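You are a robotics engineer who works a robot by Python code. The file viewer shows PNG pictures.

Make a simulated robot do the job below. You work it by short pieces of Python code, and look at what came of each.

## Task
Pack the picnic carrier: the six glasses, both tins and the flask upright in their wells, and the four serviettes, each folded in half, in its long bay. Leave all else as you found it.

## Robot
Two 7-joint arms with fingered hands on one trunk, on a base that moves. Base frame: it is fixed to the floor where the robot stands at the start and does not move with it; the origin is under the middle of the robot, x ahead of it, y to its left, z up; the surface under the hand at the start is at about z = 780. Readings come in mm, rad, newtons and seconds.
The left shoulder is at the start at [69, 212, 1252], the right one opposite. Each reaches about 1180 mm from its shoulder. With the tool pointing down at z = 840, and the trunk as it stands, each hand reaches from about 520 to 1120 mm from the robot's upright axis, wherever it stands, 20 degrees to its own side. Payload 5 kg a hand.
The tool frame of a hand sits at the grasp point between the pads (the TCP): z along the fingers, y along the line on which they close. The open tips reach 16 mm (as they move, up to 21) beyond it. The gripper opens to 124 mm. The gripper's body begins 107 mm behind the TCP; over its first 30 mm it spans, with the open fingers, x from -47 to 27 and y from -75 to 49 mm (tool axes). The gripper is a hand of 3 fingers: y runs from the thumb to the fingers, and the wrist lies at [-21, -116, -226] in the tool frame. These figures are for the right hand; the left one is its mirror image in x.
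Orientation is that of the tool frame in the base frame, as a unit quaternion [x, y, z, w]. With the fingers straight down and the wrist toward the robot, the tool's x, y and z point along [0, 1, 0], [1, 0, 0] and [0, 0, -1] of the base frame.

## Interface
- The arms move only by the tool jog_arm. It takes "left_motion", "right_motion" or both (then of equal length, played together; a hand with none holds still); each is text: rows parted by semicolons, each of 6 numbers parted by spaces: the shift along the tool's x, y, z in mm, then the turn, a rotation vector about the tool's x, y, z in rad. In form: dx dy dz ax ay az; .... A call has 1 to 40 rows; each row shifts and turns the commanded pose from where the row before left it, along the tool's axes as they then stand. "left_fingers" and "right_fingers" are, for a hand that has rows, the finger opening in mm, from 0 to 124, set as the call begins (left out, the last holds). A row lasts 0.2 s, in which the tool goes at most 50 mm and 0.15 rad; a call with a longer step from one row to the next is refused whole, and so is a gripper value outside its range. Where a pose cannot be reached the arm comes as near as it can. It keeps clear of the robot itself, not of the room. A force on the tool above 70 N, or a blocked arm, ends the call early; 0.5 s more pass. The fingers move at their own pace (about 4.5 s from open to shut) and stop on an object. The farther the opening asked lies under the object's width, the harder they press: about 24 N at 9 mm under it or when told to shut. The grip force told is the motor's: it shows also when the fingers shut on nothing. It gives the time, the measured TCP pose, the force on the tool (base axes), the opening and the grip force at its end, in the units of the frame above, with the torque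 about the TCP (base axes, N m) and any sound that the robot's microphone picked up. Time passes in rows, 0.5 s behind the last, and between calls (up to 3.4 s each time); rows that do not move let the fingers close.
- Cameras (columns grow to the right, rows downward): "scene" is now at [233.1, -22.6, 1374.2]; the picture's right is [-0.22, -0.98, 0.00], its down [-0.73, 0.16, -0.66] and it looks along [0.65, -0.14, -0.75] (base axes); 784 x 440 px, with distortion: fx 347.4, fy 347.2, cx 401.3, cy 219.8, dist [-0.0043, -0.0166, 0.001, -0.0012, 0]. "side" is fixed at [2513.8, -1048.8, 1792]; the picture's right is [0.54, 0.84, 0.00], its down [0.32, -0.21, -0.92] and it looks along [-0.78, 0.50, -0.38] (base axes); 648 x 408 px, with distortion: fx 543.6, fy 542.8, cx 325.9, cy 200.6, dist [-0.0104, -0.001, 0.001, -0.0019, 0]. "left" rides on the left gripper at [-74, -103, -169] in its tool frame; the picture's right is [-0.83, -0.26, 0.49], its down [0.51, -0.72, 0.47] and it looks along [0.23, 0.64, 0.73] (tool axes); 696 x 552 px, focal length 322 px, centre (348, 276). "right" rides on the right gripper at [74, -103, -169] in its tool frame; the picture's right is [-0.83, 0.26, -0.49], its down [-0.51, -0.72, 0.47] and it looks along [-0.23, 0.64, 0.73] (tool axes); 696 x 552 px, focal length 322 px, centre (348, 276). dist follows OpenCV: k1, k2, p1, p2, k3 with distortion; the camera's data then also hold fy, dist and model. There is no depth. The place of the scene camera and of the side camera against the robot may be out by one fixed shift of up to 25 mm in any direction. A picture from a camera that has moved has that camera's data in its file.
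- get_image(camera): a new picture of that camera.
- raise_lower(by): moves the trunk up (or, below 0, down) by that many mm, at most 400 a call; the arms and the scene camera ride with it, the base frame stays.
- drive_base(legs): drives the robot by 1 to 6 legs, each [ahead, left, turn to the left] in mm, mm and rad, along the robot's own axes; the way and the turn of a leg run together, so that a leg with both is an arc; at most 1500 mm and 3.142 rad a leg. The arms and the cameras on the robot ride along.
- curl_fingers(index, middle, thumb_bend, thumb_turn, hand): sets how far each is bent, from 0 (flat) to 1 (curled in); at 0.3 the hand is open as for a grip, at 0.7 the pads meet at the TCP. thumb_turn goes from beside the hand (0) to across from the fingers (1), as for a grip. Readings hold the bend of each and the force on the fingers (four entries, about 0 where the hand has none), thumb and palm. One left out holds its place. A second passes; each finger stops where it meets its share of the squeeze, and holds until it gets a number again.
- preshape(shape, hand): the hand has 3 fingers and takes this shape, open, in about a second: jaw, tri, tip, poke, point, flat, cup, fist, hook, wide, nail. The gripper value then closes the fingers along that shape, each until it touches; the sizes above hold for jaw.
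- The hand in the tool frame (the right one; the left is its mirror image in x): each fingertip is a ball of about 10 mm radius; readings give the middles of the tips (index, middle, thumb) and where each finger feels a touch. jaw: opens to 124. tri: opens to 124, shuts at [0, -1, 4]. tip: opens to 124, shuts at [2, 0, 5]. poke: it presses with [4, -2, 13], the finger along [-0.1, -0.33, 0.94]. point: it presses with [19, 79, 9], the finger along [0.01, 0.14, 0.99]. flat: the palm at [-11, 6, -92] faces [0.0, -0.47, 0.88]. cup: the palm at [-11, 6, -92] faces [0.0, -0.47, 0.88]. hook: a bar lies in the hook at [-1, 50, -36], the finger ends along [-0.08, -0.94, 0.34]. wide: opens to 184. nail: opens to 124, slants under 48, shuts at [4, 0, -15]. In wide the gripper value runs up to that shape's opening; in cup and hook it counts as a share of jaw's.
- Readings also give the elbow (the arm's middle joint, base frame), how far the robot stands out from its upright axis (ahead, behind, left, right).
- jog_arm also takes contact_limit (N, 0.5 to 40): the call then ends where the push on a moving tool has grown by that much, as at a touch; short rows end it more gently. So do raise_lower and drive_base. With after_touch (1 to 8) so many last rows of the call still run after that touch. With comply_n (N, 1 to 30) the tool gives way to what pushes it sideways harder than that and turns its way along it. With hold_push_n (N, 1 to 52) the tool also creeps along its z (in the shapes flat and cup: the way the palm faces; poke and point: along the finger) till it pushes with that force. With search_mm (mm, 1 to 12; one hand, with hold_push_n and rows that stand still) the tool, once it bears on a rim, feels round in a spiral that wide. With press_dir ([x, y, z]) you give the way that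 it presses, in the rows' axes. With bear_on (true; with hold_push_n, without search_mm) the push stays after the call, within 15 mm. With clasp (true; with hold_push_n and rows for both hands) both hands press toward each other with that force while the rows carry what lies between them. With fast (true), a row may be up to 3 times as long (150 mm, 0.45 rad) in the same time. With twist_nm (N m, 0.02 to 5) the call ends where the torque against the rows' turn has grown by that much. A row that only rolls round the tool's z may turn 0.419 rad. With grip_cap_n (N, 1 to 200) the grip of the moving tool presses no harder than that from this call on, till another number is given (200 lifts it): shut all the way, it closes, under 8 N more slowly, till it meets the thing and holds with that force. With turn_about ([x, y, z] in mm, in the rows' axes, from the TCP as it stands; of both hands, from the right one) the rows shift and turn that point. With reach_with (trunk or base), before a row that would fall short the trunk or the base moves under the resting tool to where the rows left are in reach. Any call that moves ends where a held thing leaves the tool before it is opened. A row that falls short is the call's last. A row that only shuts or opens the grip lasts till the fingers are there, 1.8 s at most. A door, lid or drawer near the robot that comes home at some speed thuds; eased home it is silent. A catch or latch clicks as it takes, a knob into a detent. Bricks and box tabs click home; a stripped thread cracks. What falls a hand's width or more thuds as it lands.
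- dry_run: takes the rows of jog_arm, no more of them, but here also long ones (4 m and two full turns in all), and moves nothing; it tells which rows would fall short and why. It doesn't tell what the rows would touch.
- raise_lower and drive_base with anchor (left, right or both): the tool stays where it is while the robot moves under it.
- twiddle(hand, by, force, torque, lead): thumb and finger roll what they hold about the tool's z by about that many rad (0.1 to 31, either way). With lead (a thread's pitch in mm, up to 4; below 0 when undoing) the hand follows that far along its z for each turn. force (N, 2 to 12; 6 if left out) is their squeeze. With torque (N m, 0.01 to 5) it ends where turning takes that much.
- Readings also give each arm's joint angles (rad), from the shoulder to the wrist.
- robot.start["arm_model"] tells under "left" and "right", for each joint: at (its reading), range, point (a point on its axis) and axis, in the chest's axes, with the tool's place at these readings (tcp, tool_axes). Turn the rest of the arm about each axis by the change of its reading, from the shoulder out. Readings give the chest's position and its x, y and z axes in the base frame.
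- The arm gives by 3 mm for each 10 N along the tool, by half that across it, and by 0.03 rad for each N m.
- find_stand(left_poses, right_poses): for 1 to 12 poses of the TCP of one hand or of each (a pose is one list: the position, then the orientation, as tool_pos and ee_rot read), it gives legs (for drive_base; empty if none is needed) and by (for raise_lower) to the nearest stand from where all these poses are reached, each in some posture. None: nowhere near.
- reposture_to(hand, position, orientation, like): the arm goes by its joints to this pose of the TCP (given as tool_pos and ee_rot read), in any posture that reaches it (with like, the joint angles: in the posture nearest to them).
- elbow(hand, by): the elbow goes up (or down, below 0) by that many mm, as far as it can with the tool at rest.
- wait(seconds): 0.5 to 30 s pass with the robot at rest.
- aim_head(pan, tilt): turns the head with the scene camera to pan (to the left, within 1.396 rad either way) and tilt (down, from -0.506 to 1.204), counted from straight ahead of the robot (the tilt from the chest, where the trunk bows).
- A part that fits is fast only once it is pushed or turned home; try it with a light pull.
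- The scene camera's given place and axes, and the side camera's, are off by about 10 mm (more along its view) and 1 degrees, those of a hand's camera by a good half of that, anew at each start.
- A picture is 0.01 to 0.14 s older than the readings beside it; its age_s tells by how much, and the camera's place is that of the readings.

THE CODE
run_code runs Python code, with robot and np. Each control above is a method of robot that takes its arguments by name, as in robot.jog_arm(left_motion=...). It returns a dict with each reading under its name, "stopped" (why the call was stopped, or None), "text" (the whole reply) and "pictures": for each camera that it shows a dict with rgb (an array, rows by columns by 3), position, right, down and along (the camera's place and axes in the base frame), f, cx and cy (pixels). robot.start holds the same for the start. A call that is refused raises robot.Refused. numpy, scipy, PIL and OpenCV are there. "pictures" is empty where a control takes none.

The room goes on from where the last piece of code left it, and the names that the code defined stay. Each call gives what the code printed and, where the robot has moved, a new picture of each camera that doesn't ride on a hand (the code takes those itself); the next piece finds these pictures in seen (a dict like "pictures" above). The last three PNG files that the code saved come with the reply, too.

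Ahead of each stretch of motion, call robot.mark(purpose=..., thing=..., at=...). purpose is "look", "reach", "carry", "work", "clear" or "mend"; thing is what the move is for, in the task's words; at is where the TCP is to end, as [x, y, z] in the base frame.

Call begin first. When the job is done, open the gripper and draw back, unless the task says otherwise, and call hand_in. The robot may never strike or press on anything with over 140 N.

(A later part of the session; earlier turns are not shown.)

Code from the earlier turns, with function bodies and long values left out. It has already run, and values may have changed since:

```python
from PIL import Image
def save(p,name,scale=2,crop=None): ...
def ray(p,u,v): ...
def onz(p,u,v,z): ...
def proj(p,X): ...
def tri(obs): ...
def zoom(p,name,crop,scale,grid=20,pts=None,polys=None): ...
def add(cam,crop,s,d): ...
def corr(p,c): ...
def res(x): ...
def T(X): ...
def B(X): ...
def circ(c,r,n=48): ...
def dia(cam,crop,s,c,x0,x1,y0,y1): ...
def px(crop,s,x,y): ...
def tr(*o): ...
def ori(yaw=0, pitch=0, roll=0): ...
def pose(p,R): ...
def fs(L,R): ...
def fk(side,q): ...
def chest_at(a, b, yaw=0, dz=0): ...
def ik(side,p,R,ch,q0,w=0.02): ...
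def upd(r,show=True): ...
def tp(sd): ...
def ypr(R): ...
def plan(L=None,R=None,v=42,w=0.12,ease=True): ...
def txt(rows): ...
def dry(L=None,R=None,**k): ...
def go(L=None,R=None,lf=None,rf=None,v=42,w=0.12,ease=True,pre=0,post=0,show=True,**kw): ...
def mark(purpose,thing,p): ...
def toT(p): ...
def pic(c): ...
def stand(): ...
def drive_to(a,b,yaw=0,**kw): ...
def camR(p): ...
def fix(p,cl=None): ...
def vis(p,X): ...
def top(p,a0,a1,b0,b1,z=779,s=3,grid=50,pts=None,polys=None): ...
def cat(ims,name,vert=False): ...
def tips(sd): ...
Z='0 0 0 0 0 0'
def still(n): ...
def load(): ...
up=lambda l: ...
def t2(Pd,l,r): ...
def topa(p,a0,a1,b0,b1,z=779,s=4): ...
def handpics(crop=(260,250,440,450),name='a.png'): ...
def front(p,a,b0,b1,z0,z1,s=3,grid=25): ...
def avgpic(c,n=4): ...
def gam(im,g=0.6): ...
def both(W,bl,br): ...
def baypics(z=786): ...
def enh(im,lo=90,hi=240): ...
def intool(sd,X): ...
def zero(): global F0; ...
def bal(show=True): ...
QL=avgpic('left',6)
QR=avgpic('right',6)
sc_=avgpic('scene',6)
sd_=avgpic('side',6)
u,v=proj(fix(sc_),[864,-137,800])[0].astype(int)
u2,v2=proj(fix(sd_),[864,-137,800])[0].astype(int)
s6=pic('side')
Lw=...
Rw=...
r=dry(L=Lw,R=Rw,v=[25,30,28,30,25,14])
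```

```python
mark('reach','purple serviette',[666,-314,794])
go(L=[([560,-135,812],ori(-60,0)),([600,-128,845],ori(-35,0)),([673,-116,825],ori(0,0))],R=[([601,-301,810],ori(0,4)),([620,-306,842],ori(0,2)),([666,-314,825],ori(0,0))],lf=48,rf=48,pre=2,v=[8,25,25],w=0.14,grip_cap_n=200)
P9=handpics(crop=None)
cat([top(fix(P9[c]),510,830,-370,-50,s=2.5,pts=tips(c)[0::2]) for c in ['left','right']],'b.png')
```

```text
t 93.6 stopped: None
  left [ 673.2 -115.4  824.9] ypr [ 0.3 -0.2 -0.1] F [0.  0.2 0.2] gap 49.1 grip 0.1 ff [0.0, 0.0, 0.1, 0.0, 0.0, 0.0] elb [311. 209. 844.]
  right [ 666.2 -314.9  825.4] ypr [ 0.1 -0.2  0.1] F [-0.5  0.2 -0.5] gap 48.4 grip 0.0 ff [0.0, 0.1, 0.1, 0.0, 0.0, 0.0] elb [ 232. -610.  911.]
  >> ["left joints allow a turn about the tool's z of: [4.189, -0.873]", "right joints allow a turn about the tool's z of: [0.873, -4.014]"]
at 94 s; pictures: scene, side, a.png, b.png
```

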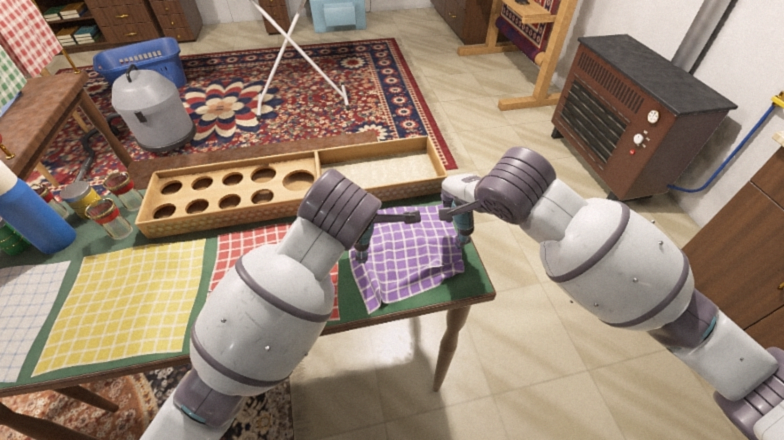

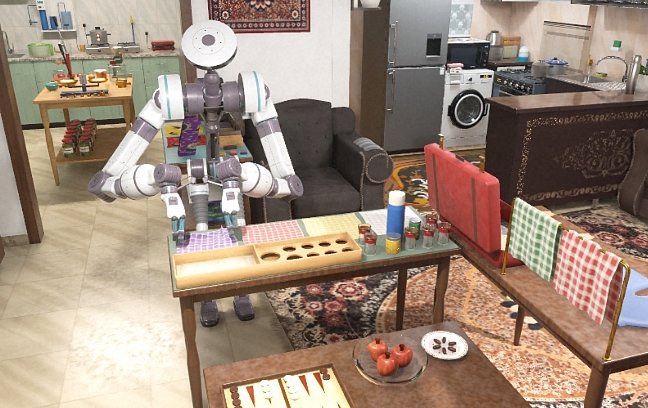

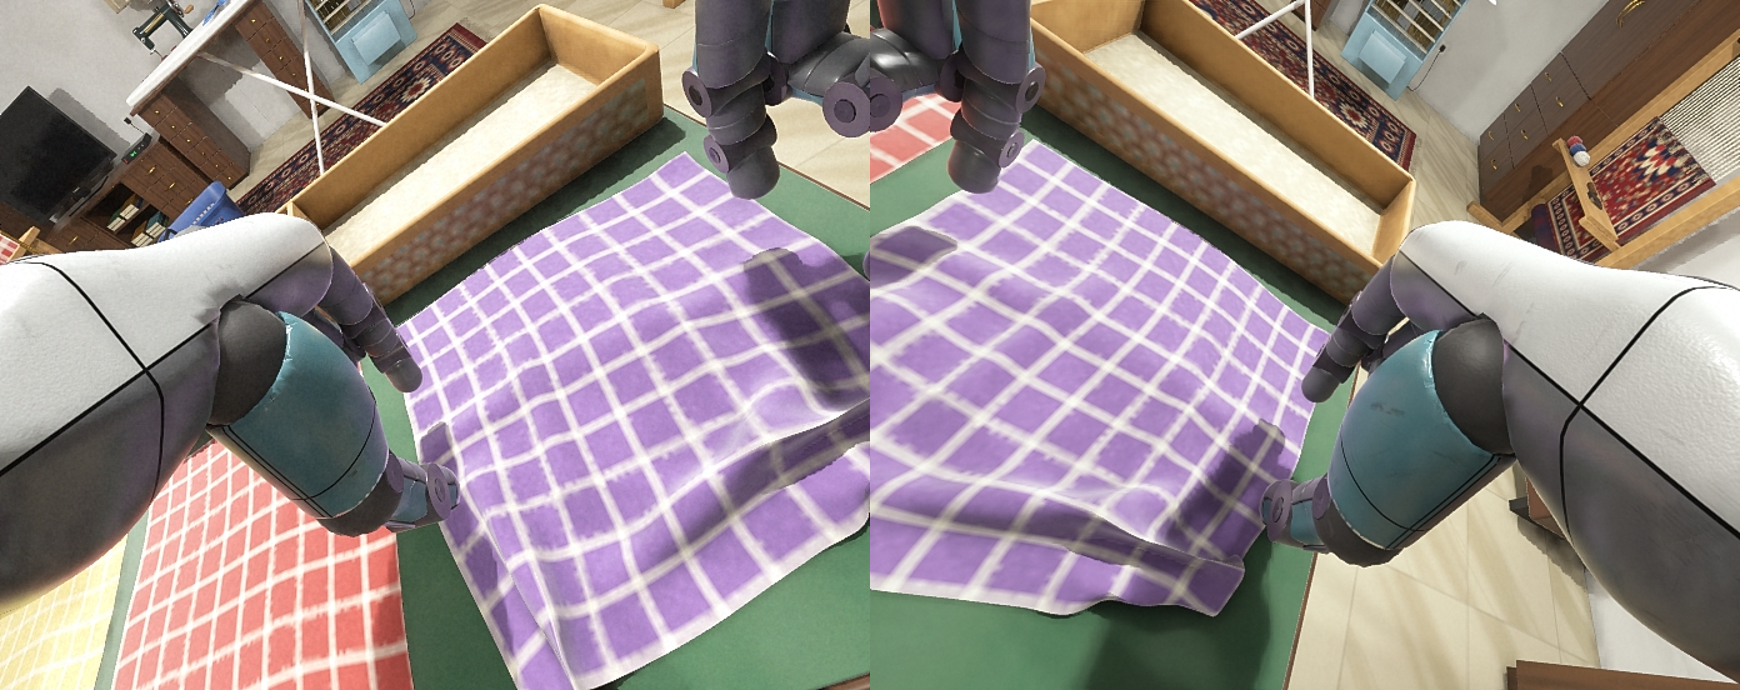

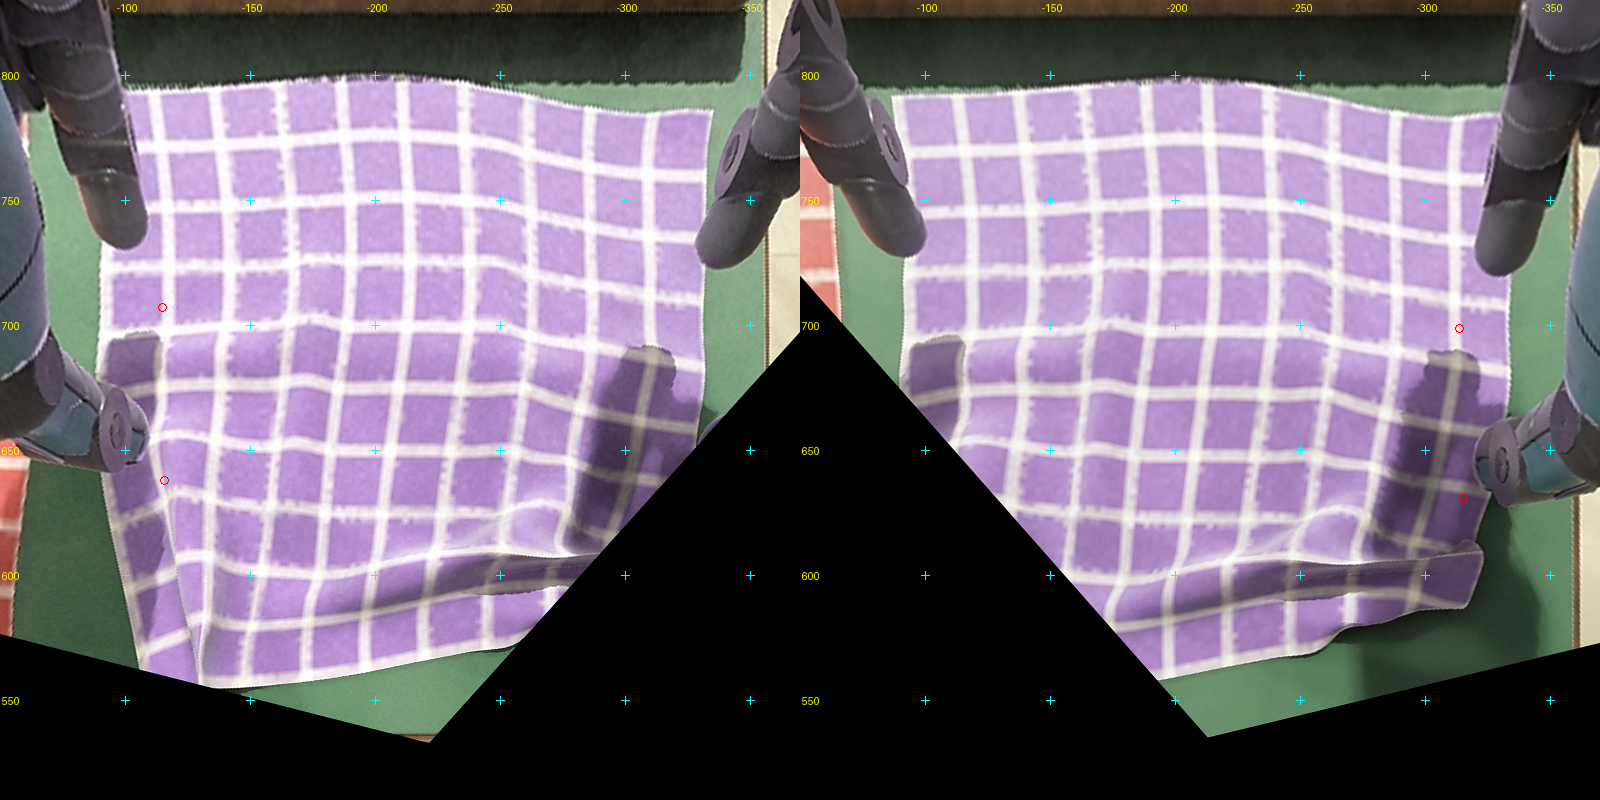

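```python
def touchdown(pl,pr,Rl,Rr,push=5,n=4):
    go(L=[(pl,Rl)],R=[(pr,Rr)],v=12,show=False); zero()
    upd(robot.jog_arm(left_motion=still(n),right_motion=still(n),hold_push_n=push)); return bal()
o=touchdown([674.5,-110,798],[660,-309,797],ori(0,0.2),ori(0,0.1))
```

```text
t 96.5 stopped: None
  left [ 674.3 -110.3  794.7] ypr [ 0.1  0.1 -0.1] F [-0.2 -0.8  6.2] gap 49.1 grip 0.1 ff [0.1, 0.0, 0.0, 0.0, 3.2, 0.1] elb [298. 220. 839.]
  right [ 659.5 -308.6  793.6] ypr [-0.  -0.   0.2] F [-0.4  0.1  5.6] gap 48.8 grip 0.1 ff [2.3, 0.0, 0.1, 0.0, 0.1, 0.0] elb [ 219. -607.  903.]
  >> ['left_mean force: [0.05, -0.13, 2.73]', 'left_touch: [-, -, [-6.5, -38.9, 16.6]]', 'right_mean force: [-0.26, 0.12, 2.09]', 'right_touch: [[3.9, 36.6, 16.6], -, -]', "left joints allow a turn about the tool's z of: [4.189, -0.873]", "right joints allow a turn about the tool's z of: [0.873, -4.014]"]
left push 6.1 acts at y -48.5 Fy 0.1 [[0.1, 33.9, 5.6], [0.2, -33.9, 3.1]]
right push 6.1 acts at y -10.1 Fy -0.2 [[0.3, 33.8, 5.1], [-0.4, -35.6, 2.7]]
at 97 s; pictures: scene, side
```

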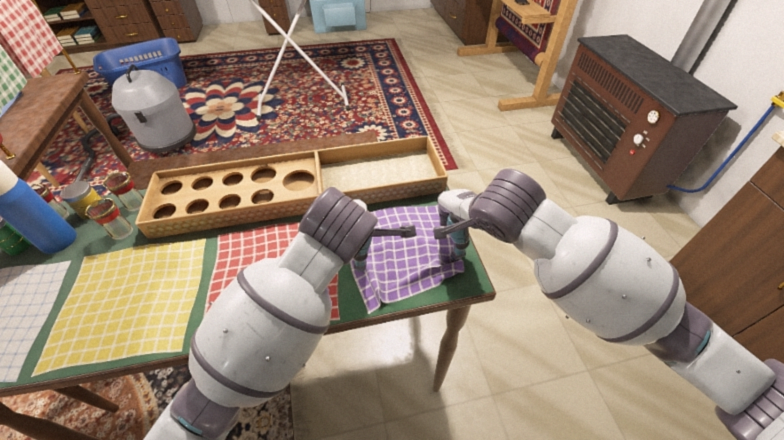

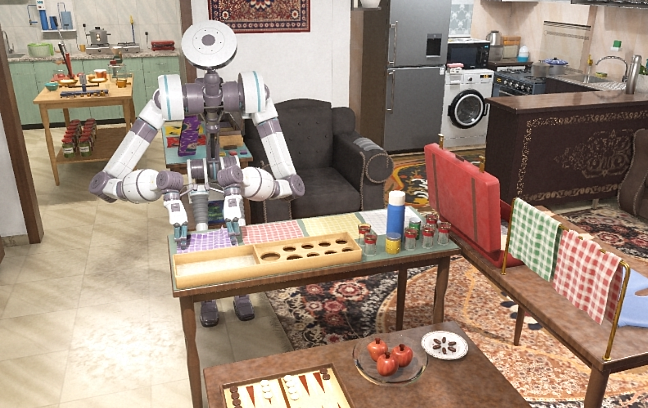

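```python
upd(robot.jog_arm(left_motion='0 0 0 0.0095 0 0; '+still(1),right_motion=still(2),hold_push_n=5),False); o=bal()
if all(abs(v)<25 for v in o.values()):
    upd(robot.jog_arm(left_motion=still(6),right_motion=still(6),left_fingers=13,right_fingers=13,hold_push_n=4)); bal()
P9=handpics()
cat([top(fix(P9[c]),510,830,-370,-50,s=2.5,pts=tips(c)[0::2]) for c in ['left','right']],'c.png')
```

```text
left push 3.1 acts at y -8.8 Fy 1.0 [[0.1, 33.9, 5.6], [0.4, -35.0, 2.9]]
right push 6.7 acts at y -32.7 Fy 0.0 [[0.3, 33.8, 5.1], [-0.2, -34.0, 4.4]]
at 97 s; pictures: scene, side, a.png, b.png, c.png
```

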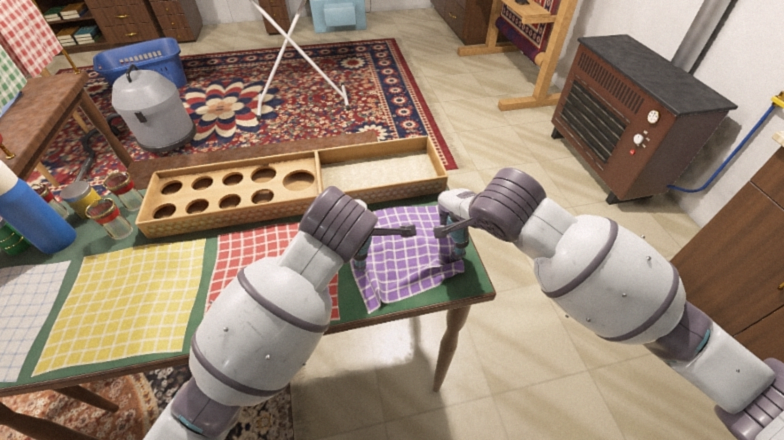

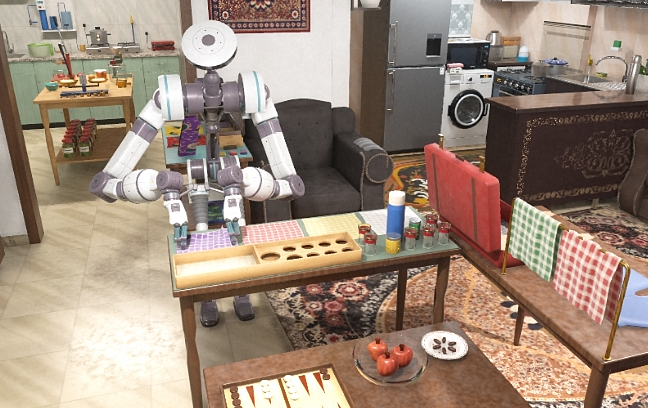

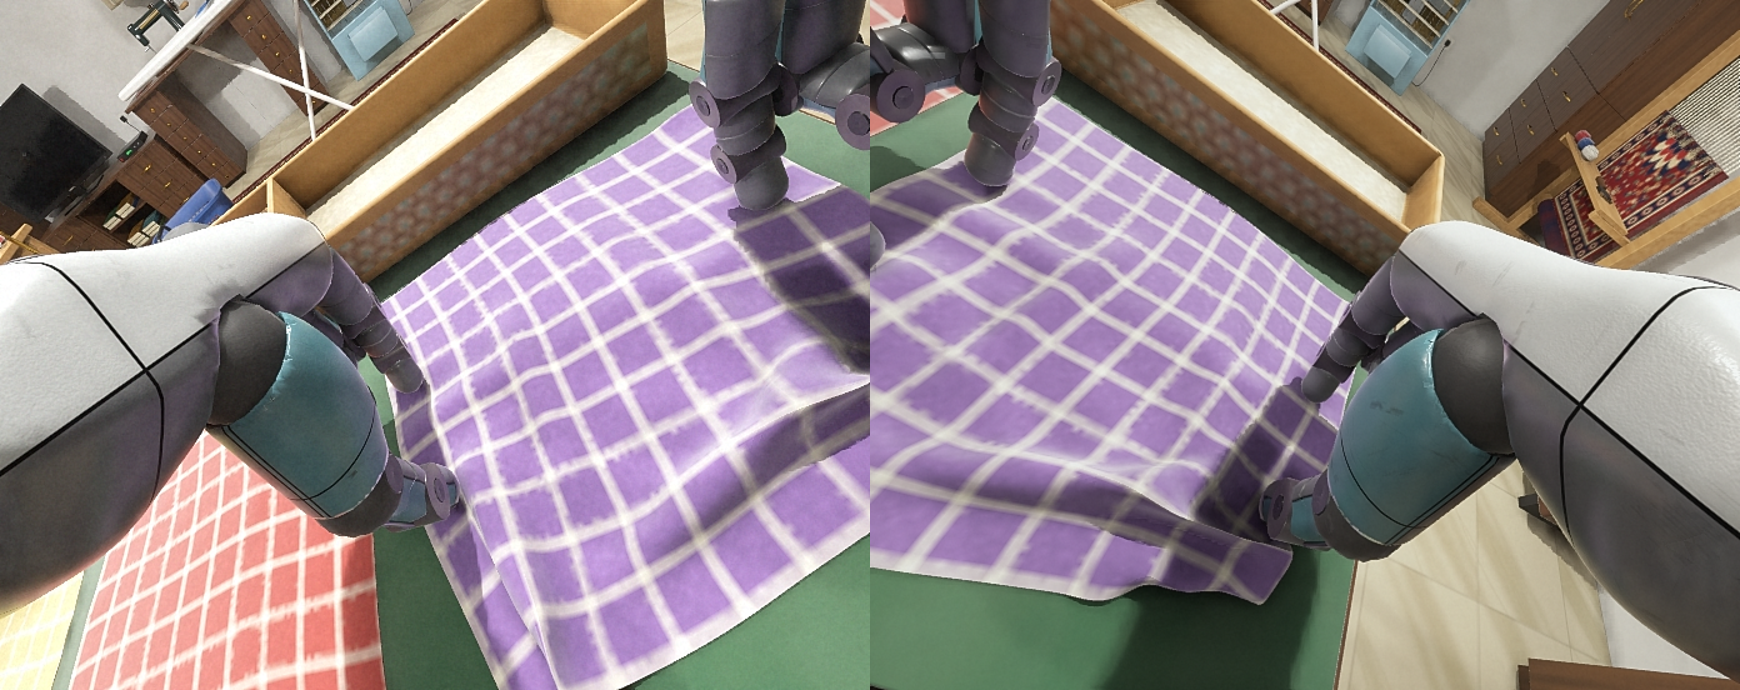

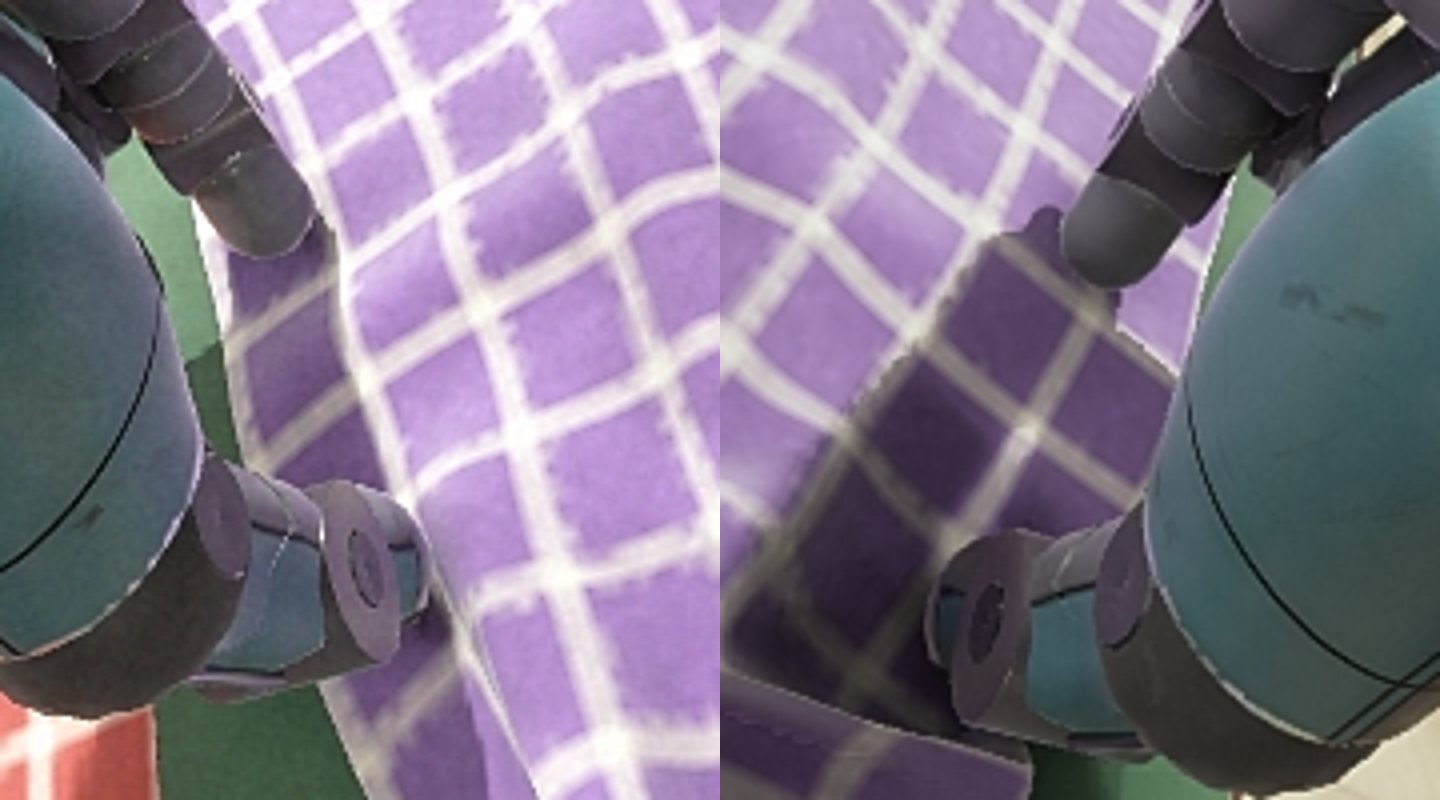

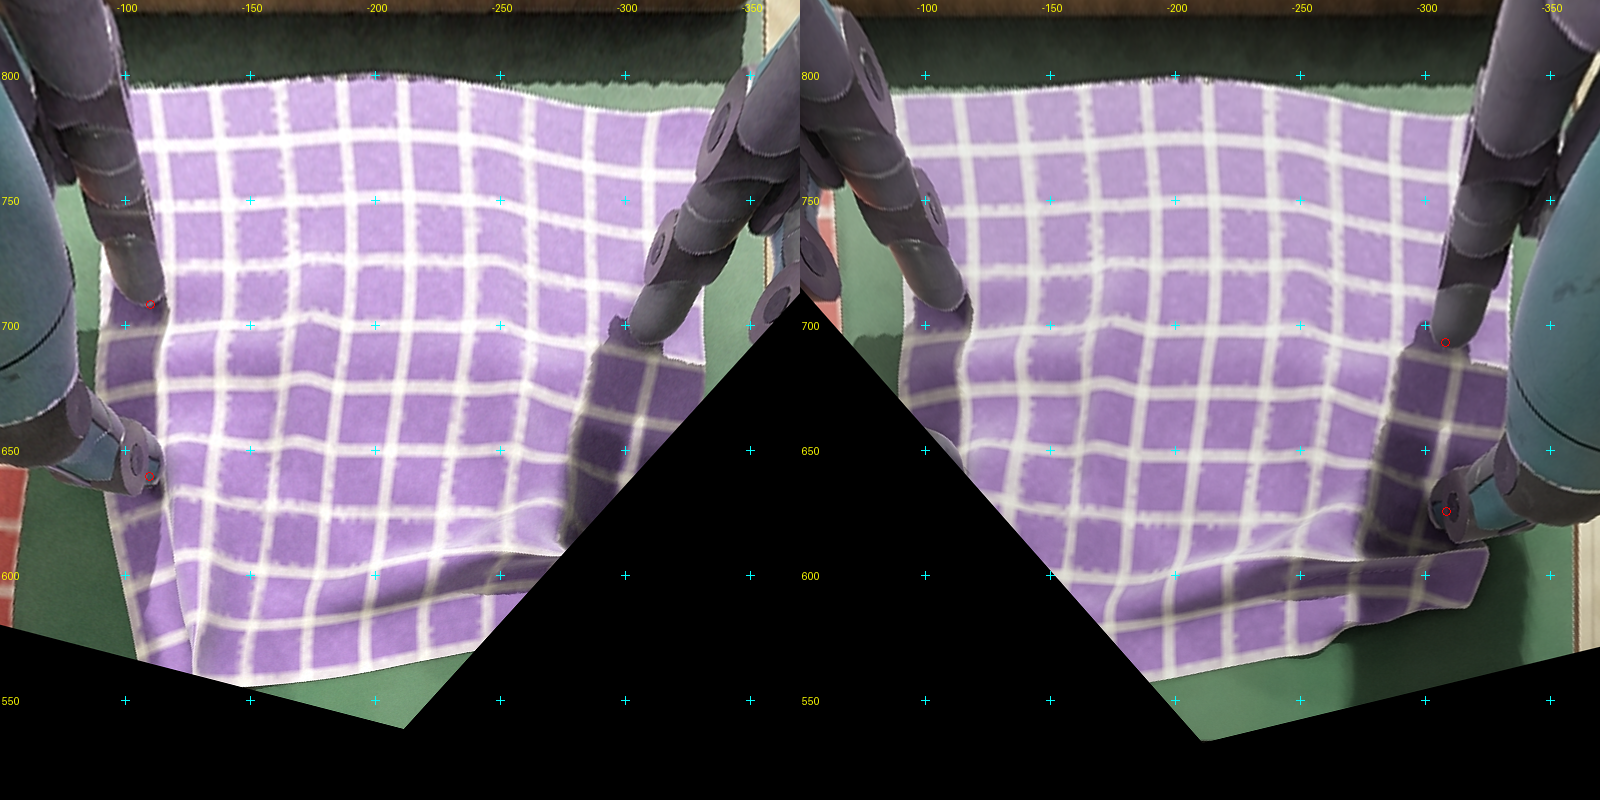

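```python
mark('work','purple serviette',[660,-309,794])
upd(robot.jog_arm(left_motion=still(2),right_motion='0 0 0 0.004 0 0; '+still(1),hold_push_n=5),False); bal()
upd(robot.jog_arm(left_motion=still(6),right_motion=still(6),left_fingers=13,right_fingers=13,hold_push_n=4.5)); bal()
P9=handpics()
cat([top(fix(P9[c]),510,830,-370,-50,s=2.5,pts=tips(c)[0::2]) for c in ['left','right']],'c.png')
```

```text
left push 5.6 acts at y 26.9 Fy -0.3 [[-0.6, 32.9, 4.8], [0.4, -35.0, 2.9]]
right push 3.6 acts at y -36.8 Fy -0.0 [[0.3, 33.8, 5.1], [-0.2, -34.0, 4.4]]
t 101.5 stopped: None
  left [ 674.6 -110.5  793.9] ypr [-0.  -0.2 -0. ] F [ 0.2 -0.1  5.8] gap 10.9 grip 0.7 ff [1.8, 0.0, 0.0, 0.0, 3.6, 0.0] elb [299. 219. 839.]
  right [ 659.3 -308.8  792.8] ypr [0.1 0.1 0.2] F [-0.1  0.2  5.6] gap 9.4 grip 0.6 ff [2.6, 0.0, 0.1, 0.0, 2.9, 0.0] elb [ 217. -607.  903.]
  >> ['left_mean force: [0.03, -0.86, 5.54]', 'left_touch: [[-6.5, 10.9, 16.1], -, [-4.1, -18.5, 15.5]]', 'right_mean force: [-0.06, 0.15, 5.07]', 'right_touch: [[7.2, 10.2, 15.9], -, [5.0, -15.8, 14.6]]', "left joints allow a turn about the tool's z of: [4.189, -0.873]", "right joints allow a turn about the tool's z of: [0.873, -4.014]"]
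left push 5.7 acts at y -21.1 Fy 0.5 [[-3.8, 8.3, 3.4], [-0.8, -15.6, 3.2]]
right push 6.1 acts at y -8.4 Fy 0.1 [[3.9, 8.8, 4.3], [-0.3, -12.1, 2.4]]
at 102 s; pictures: scene, side, a.png, b.png, c.png
```

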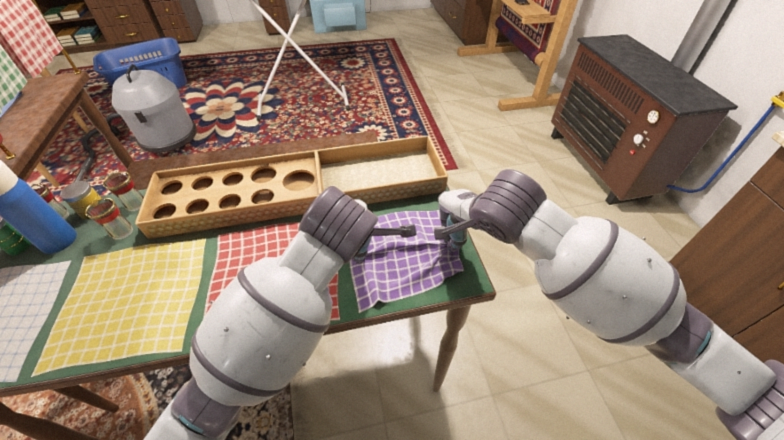

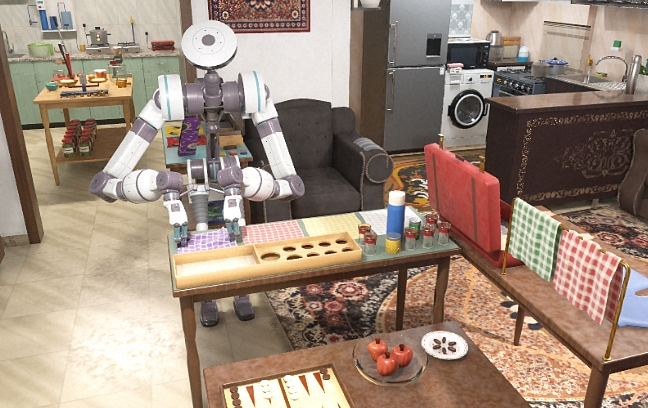

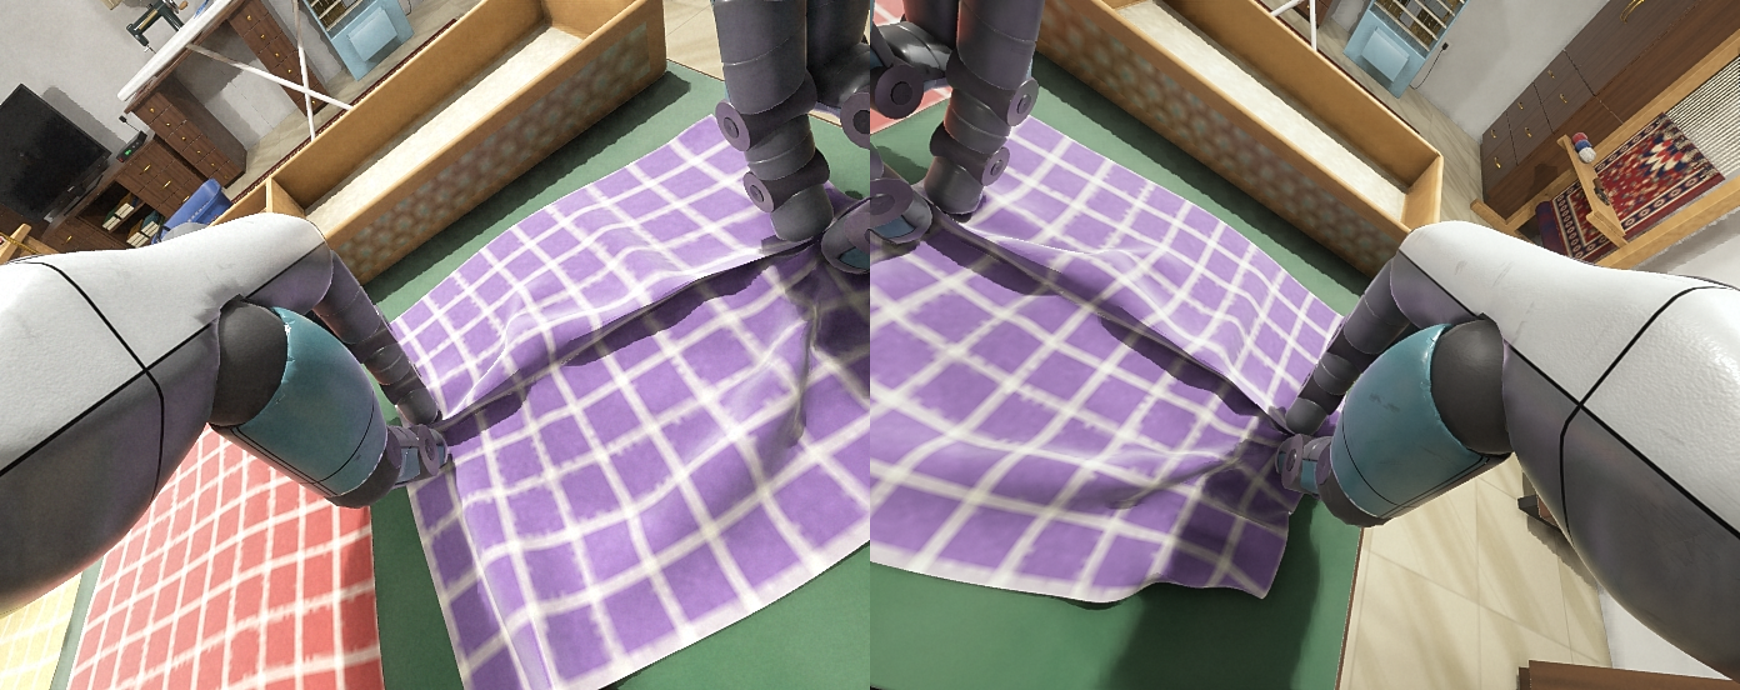

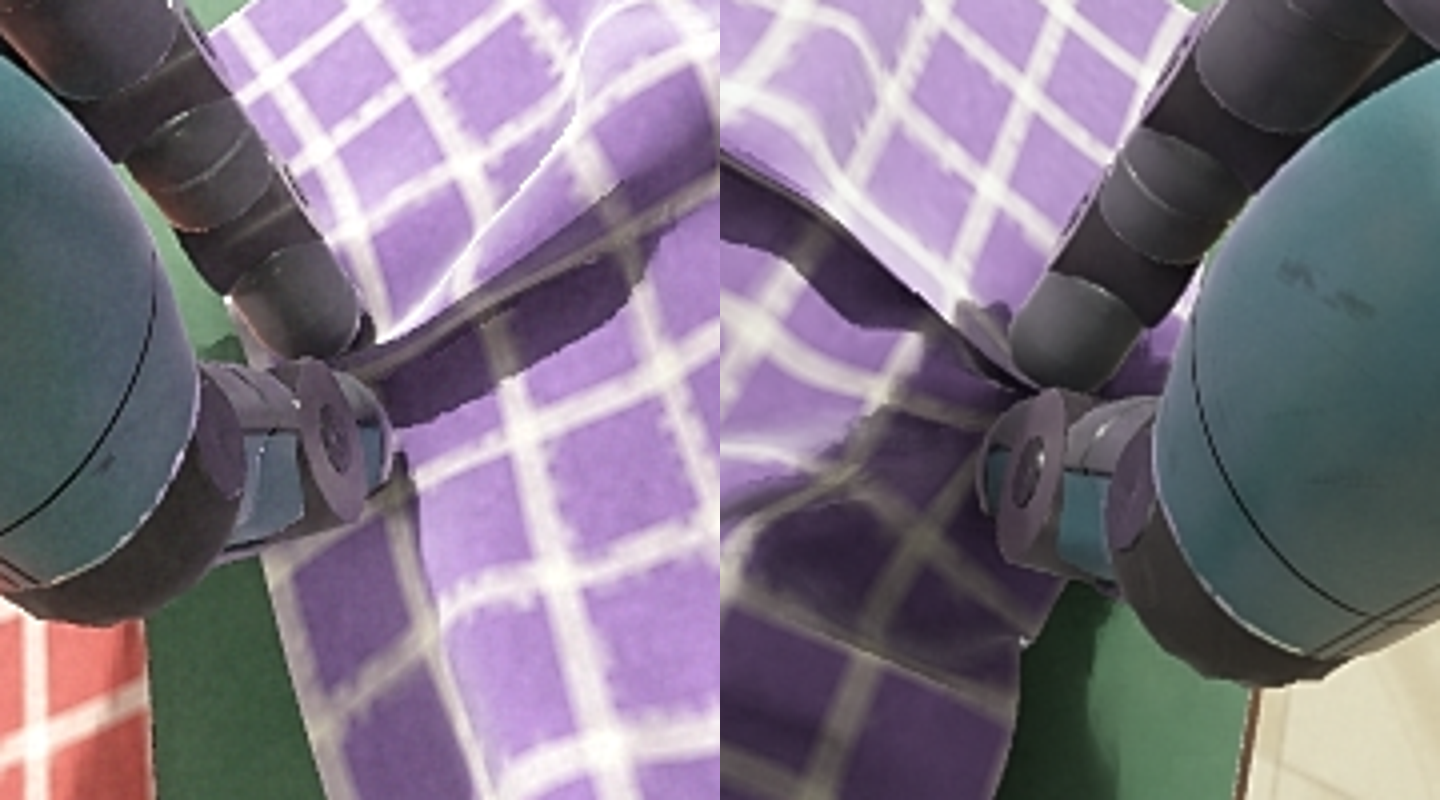

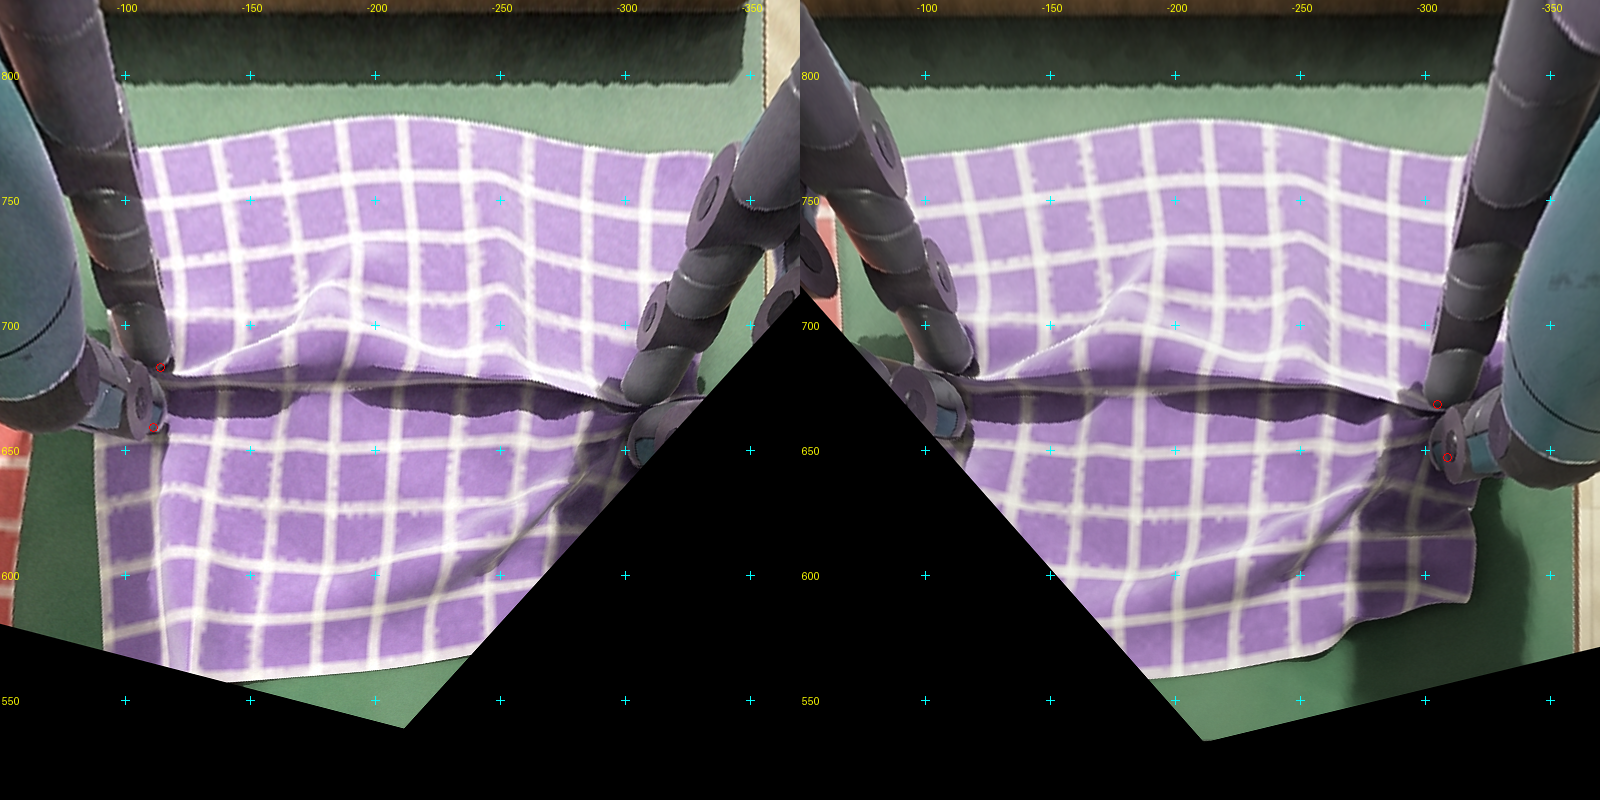

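```python
mark('work','purple serviette',[660,-305,794])
pl,_=tp('left'); pr,_=tp('right')
go(L=[(pl+[0,0,7],ori(0,-0.1))],R=[(pr+[0,0,7],ori(0,-0.1))],v=4,show=False)
go(L=[([668,-113,801],ori(0,-0.1))],R=[([661,-305,800],ori(0,-0.1))],lf=27,rf=20,v=3,post=1,show=True)
zero()
upd(robot.jog_arm(left_motion=still(5),right_motion=still(5),hold_push_n=5)); o=bal()
P9=handpics()
cat([top(fix(P9[c]),510,830,-370,-50,s=2.5,pts=tips(c)[0::2]) for c in ['left','right']],'c.png')
```

```text
t 103.7 stopped: None
  left [ 667.7 -113.   800.9] ypr [-0.  -0.3  0.1] F [ 0.2 -0.   0.2] gap 27.3 grip 0.0 ff [0.0, 0.0, 0.0, 0.1, 0.1, 0.0] elb [298. 217. 838.]
  right [ 661.4 -305.2  799.6] ypr [-0.  -0.1  0.1] F [-0.5  0.1 -0.5] gap 20.7 grip 0.1 ff [0.1, 0.0, 0.0, 0.1, 0.0, 0.0] elb [ 223. -605.  902.]
  >> ["left joints allow a turn about the tool's z of: [4.189, -0.873]", "right joints allow a turn about the tool's z of: [0.698, -4.014]"]
t 105.0 stopped: None
  left [ 667.9 -113.   794.7] ypr [-0.   0.2  0. ] F [-0.3  0.4  6.4] gap 28.5 grip 0.1 ff [2.8, 0.0, 0.1, 0.0, 2.3, 0.0] elb [294. 218. 836.]
  right [ 660.9 -304.5  793.9] ypr [0.1 0.3 0.2] F [ 0.6 -0.3  4.7] gap 21.4 grip 0.1 ff [4.7, 0.0, 0.1, 0.0, 0.2, 0.0] elb [ 220. -603.  901.]
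  >> ['left_mean force: [0.06, 0.06, 1.51]', 'left_touch: [[-6.0, 24.9, 17.5], -, [-4.7, -27.9, 15.8]]', 'right_mean force: [-0.01, 0.05, 1.49]', 'right_touch: [[6.3, 22.1, 17.5], -, -]', "left joints allow a turn about the tool's z of: [4.189, -0.873]", "right joints allow a turn about the tool's z of: [0.698, -4.014]"]
left push 6.2 acts at y -0.8 Fy -0.5 [[-2.5, 22.9, 5.0], [0.1, -24.6, 2.7]]
right push 5.2 acts at y 11.3 Fy 1.1 [[2.4, 20.4, 5.4], [-1.0, -19.9, 2.6]]
at 105 s; pictures: scene, side, a.png, b.png, c.png
```

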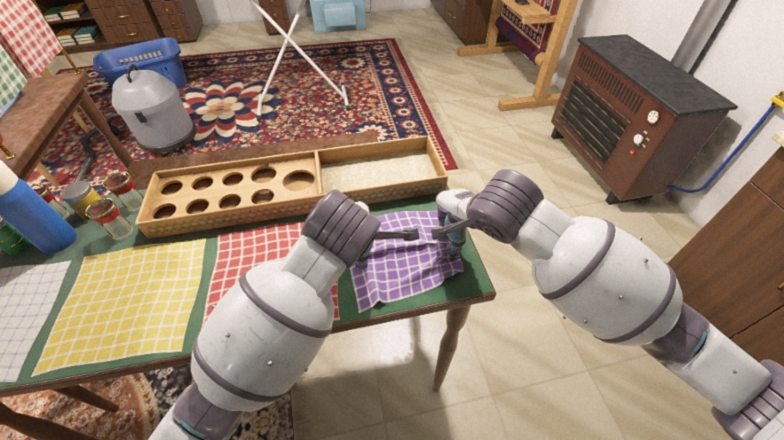

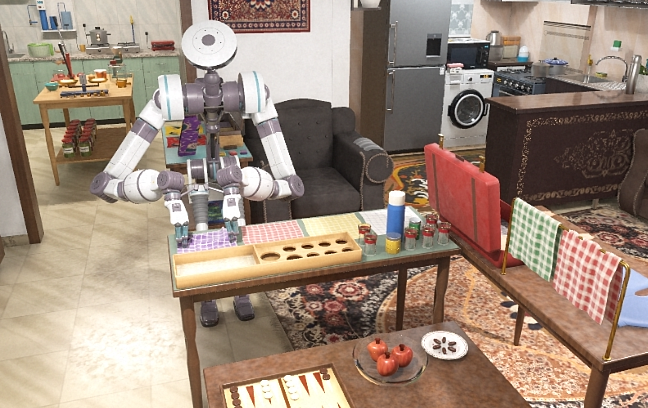

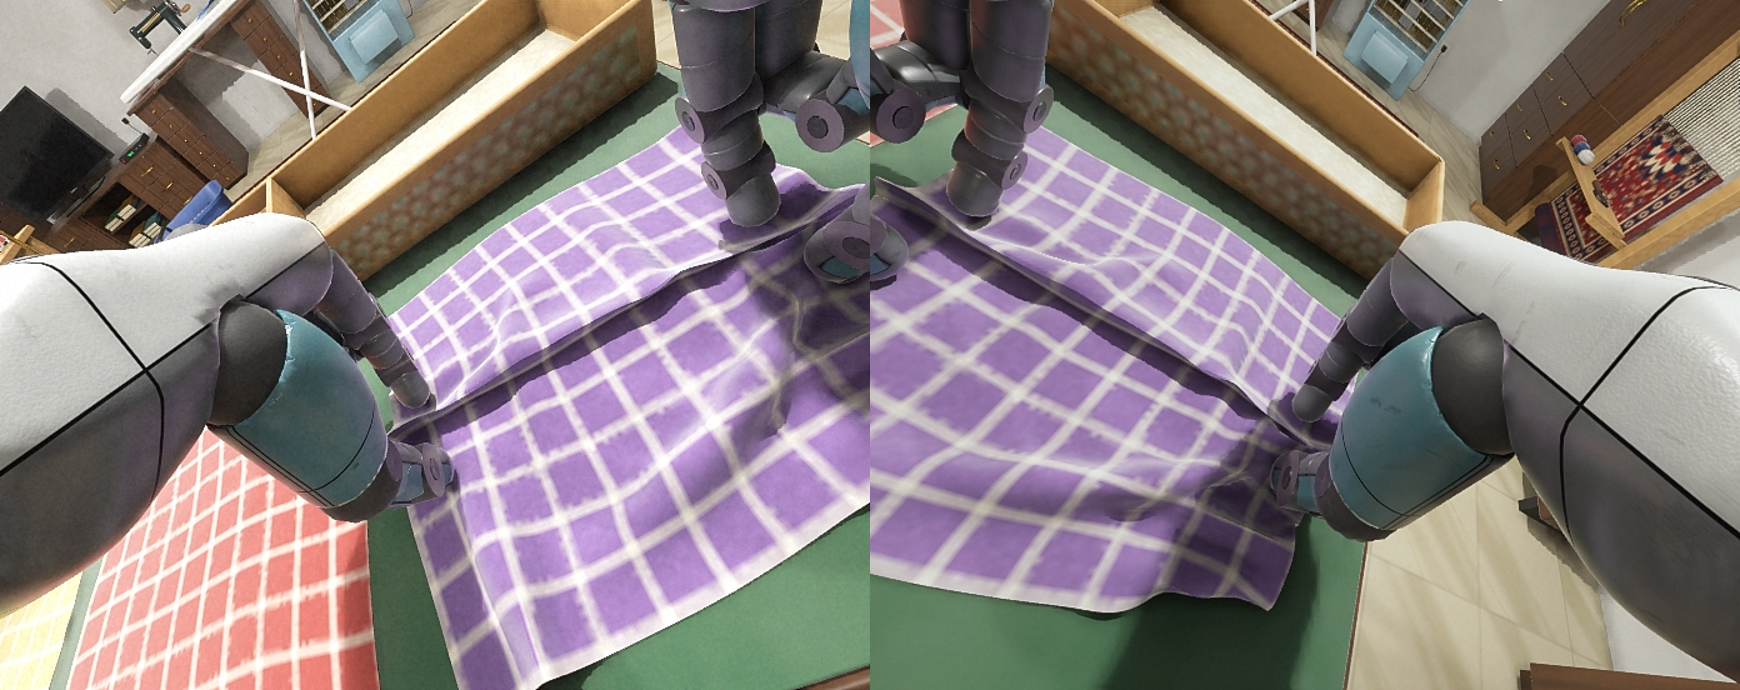

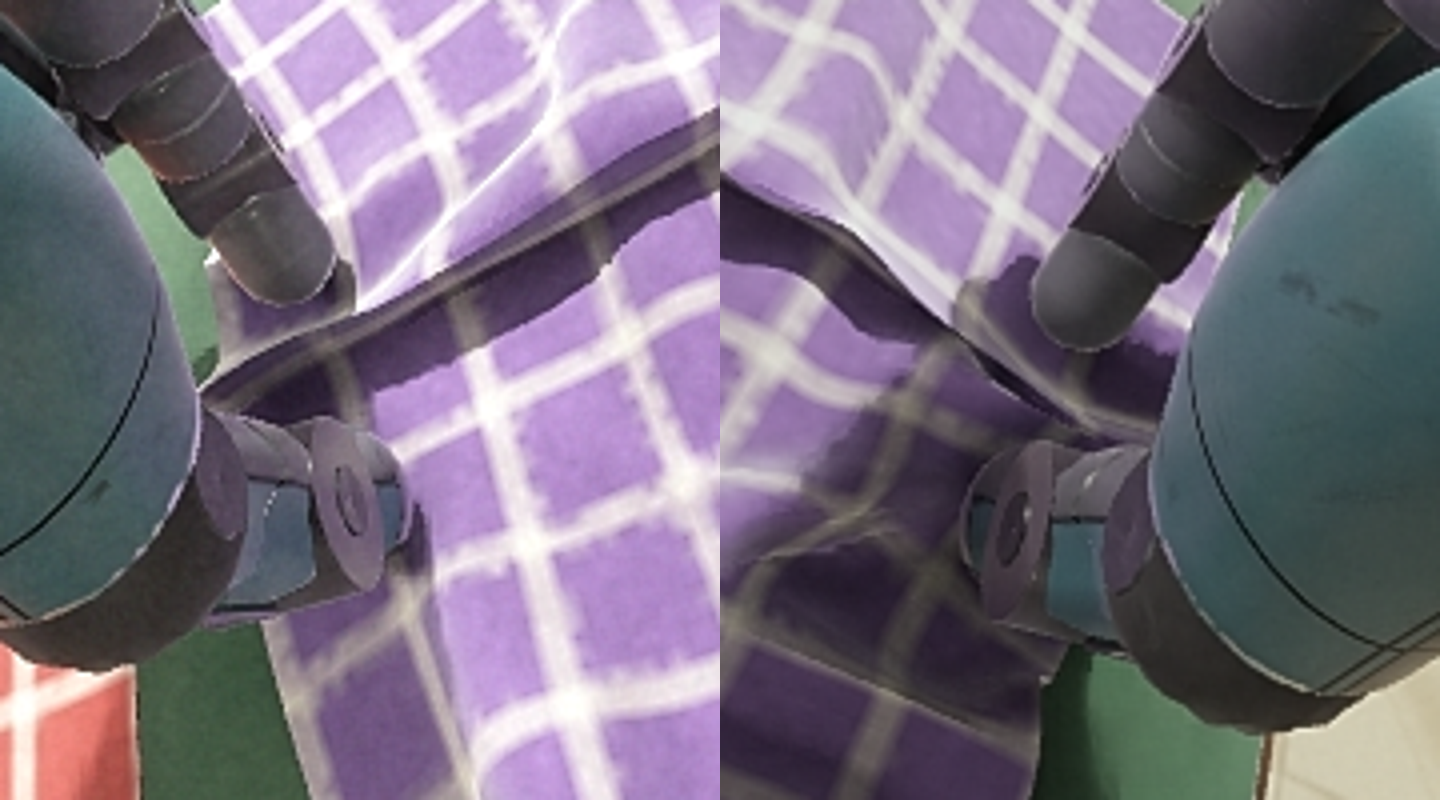

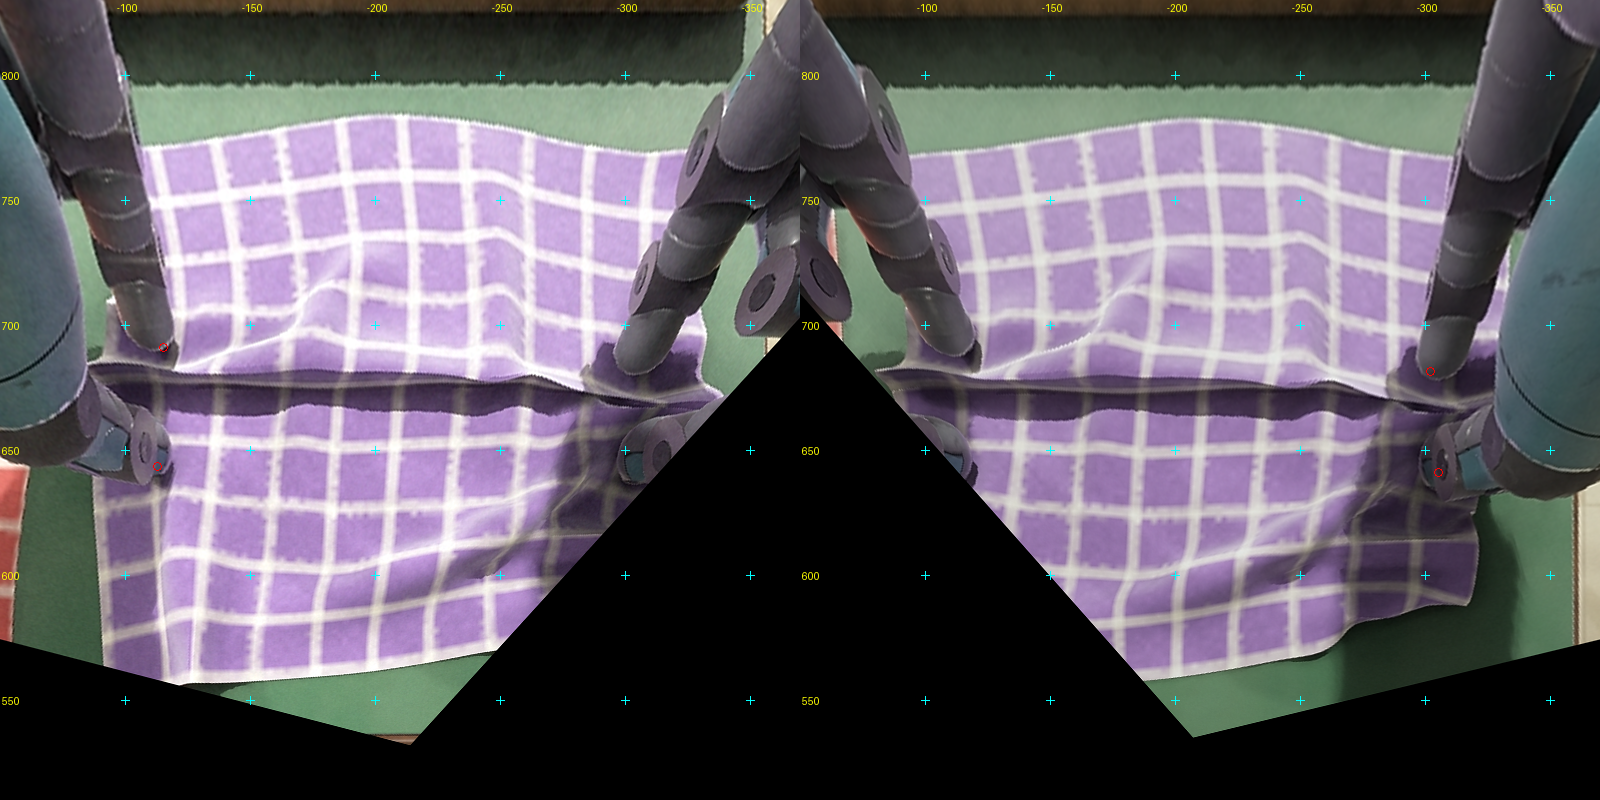

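```python
def follow(d,n,tail=1): return '; '.join(['0 %.2f 0 0 0 0'%(-d/n)]*n+[Z]*tail)
upd(robot.jog_arm(left_motion=follow(11,4),right_motion=follow(9,4),left_fingers=12,right_fingers=12,hold_push_n=4.5)); bal()
P9=handpics()
cat([top(fix(P9[c]),510,830,-370,-50,s=2.5,pts=tips(c)[0::2]) for c in ['left','right']],'c.png')
```

```text
t 106.5 stopped: None
  left [ 656.5 -113.   793.5] ypr [-0.  -0.1  0.1] F [-0.3  0.   0.4] gap 12.5 grip 9.2 ff [0.4, 0.0, 0.0, 0.0, 0.1, 0.0] elb [287. 220. 833.]
  right [ 652.4 -304.6  792.6] ypr [0.1 0.2 0.3] F [1.8 1.3 5.4] gap 10.9 grip 3.8 ff [4.4, 0.0, 0.0, 0.0, 0.1, 0.0] elb [ 213. -606.  900.]
  >> ['left_touch: [[-8.1, 10.5, 15.2], -, -]', 'right_touch: [[8.2, 12.0, 15.2], -, -]', "left joints allow a turn about the tool's z of: [4.189, -0.873]", "right joints allow a turn about the tool's z of: [0.698, -4.014]"]
left push 0.2 acts at y 218.9 Fy -0.5 [[-3.9, 10.1, 3.4], [-0.7, -9.1, 0.7]]
right push 5.9 acts at y -0.3 Fy 2.4 [[4.3, 11.3, 4.0], [1.1, -10.1, 1.4]]
at 107 s; pictures: scene, side, a.png, b.png, c.png
```

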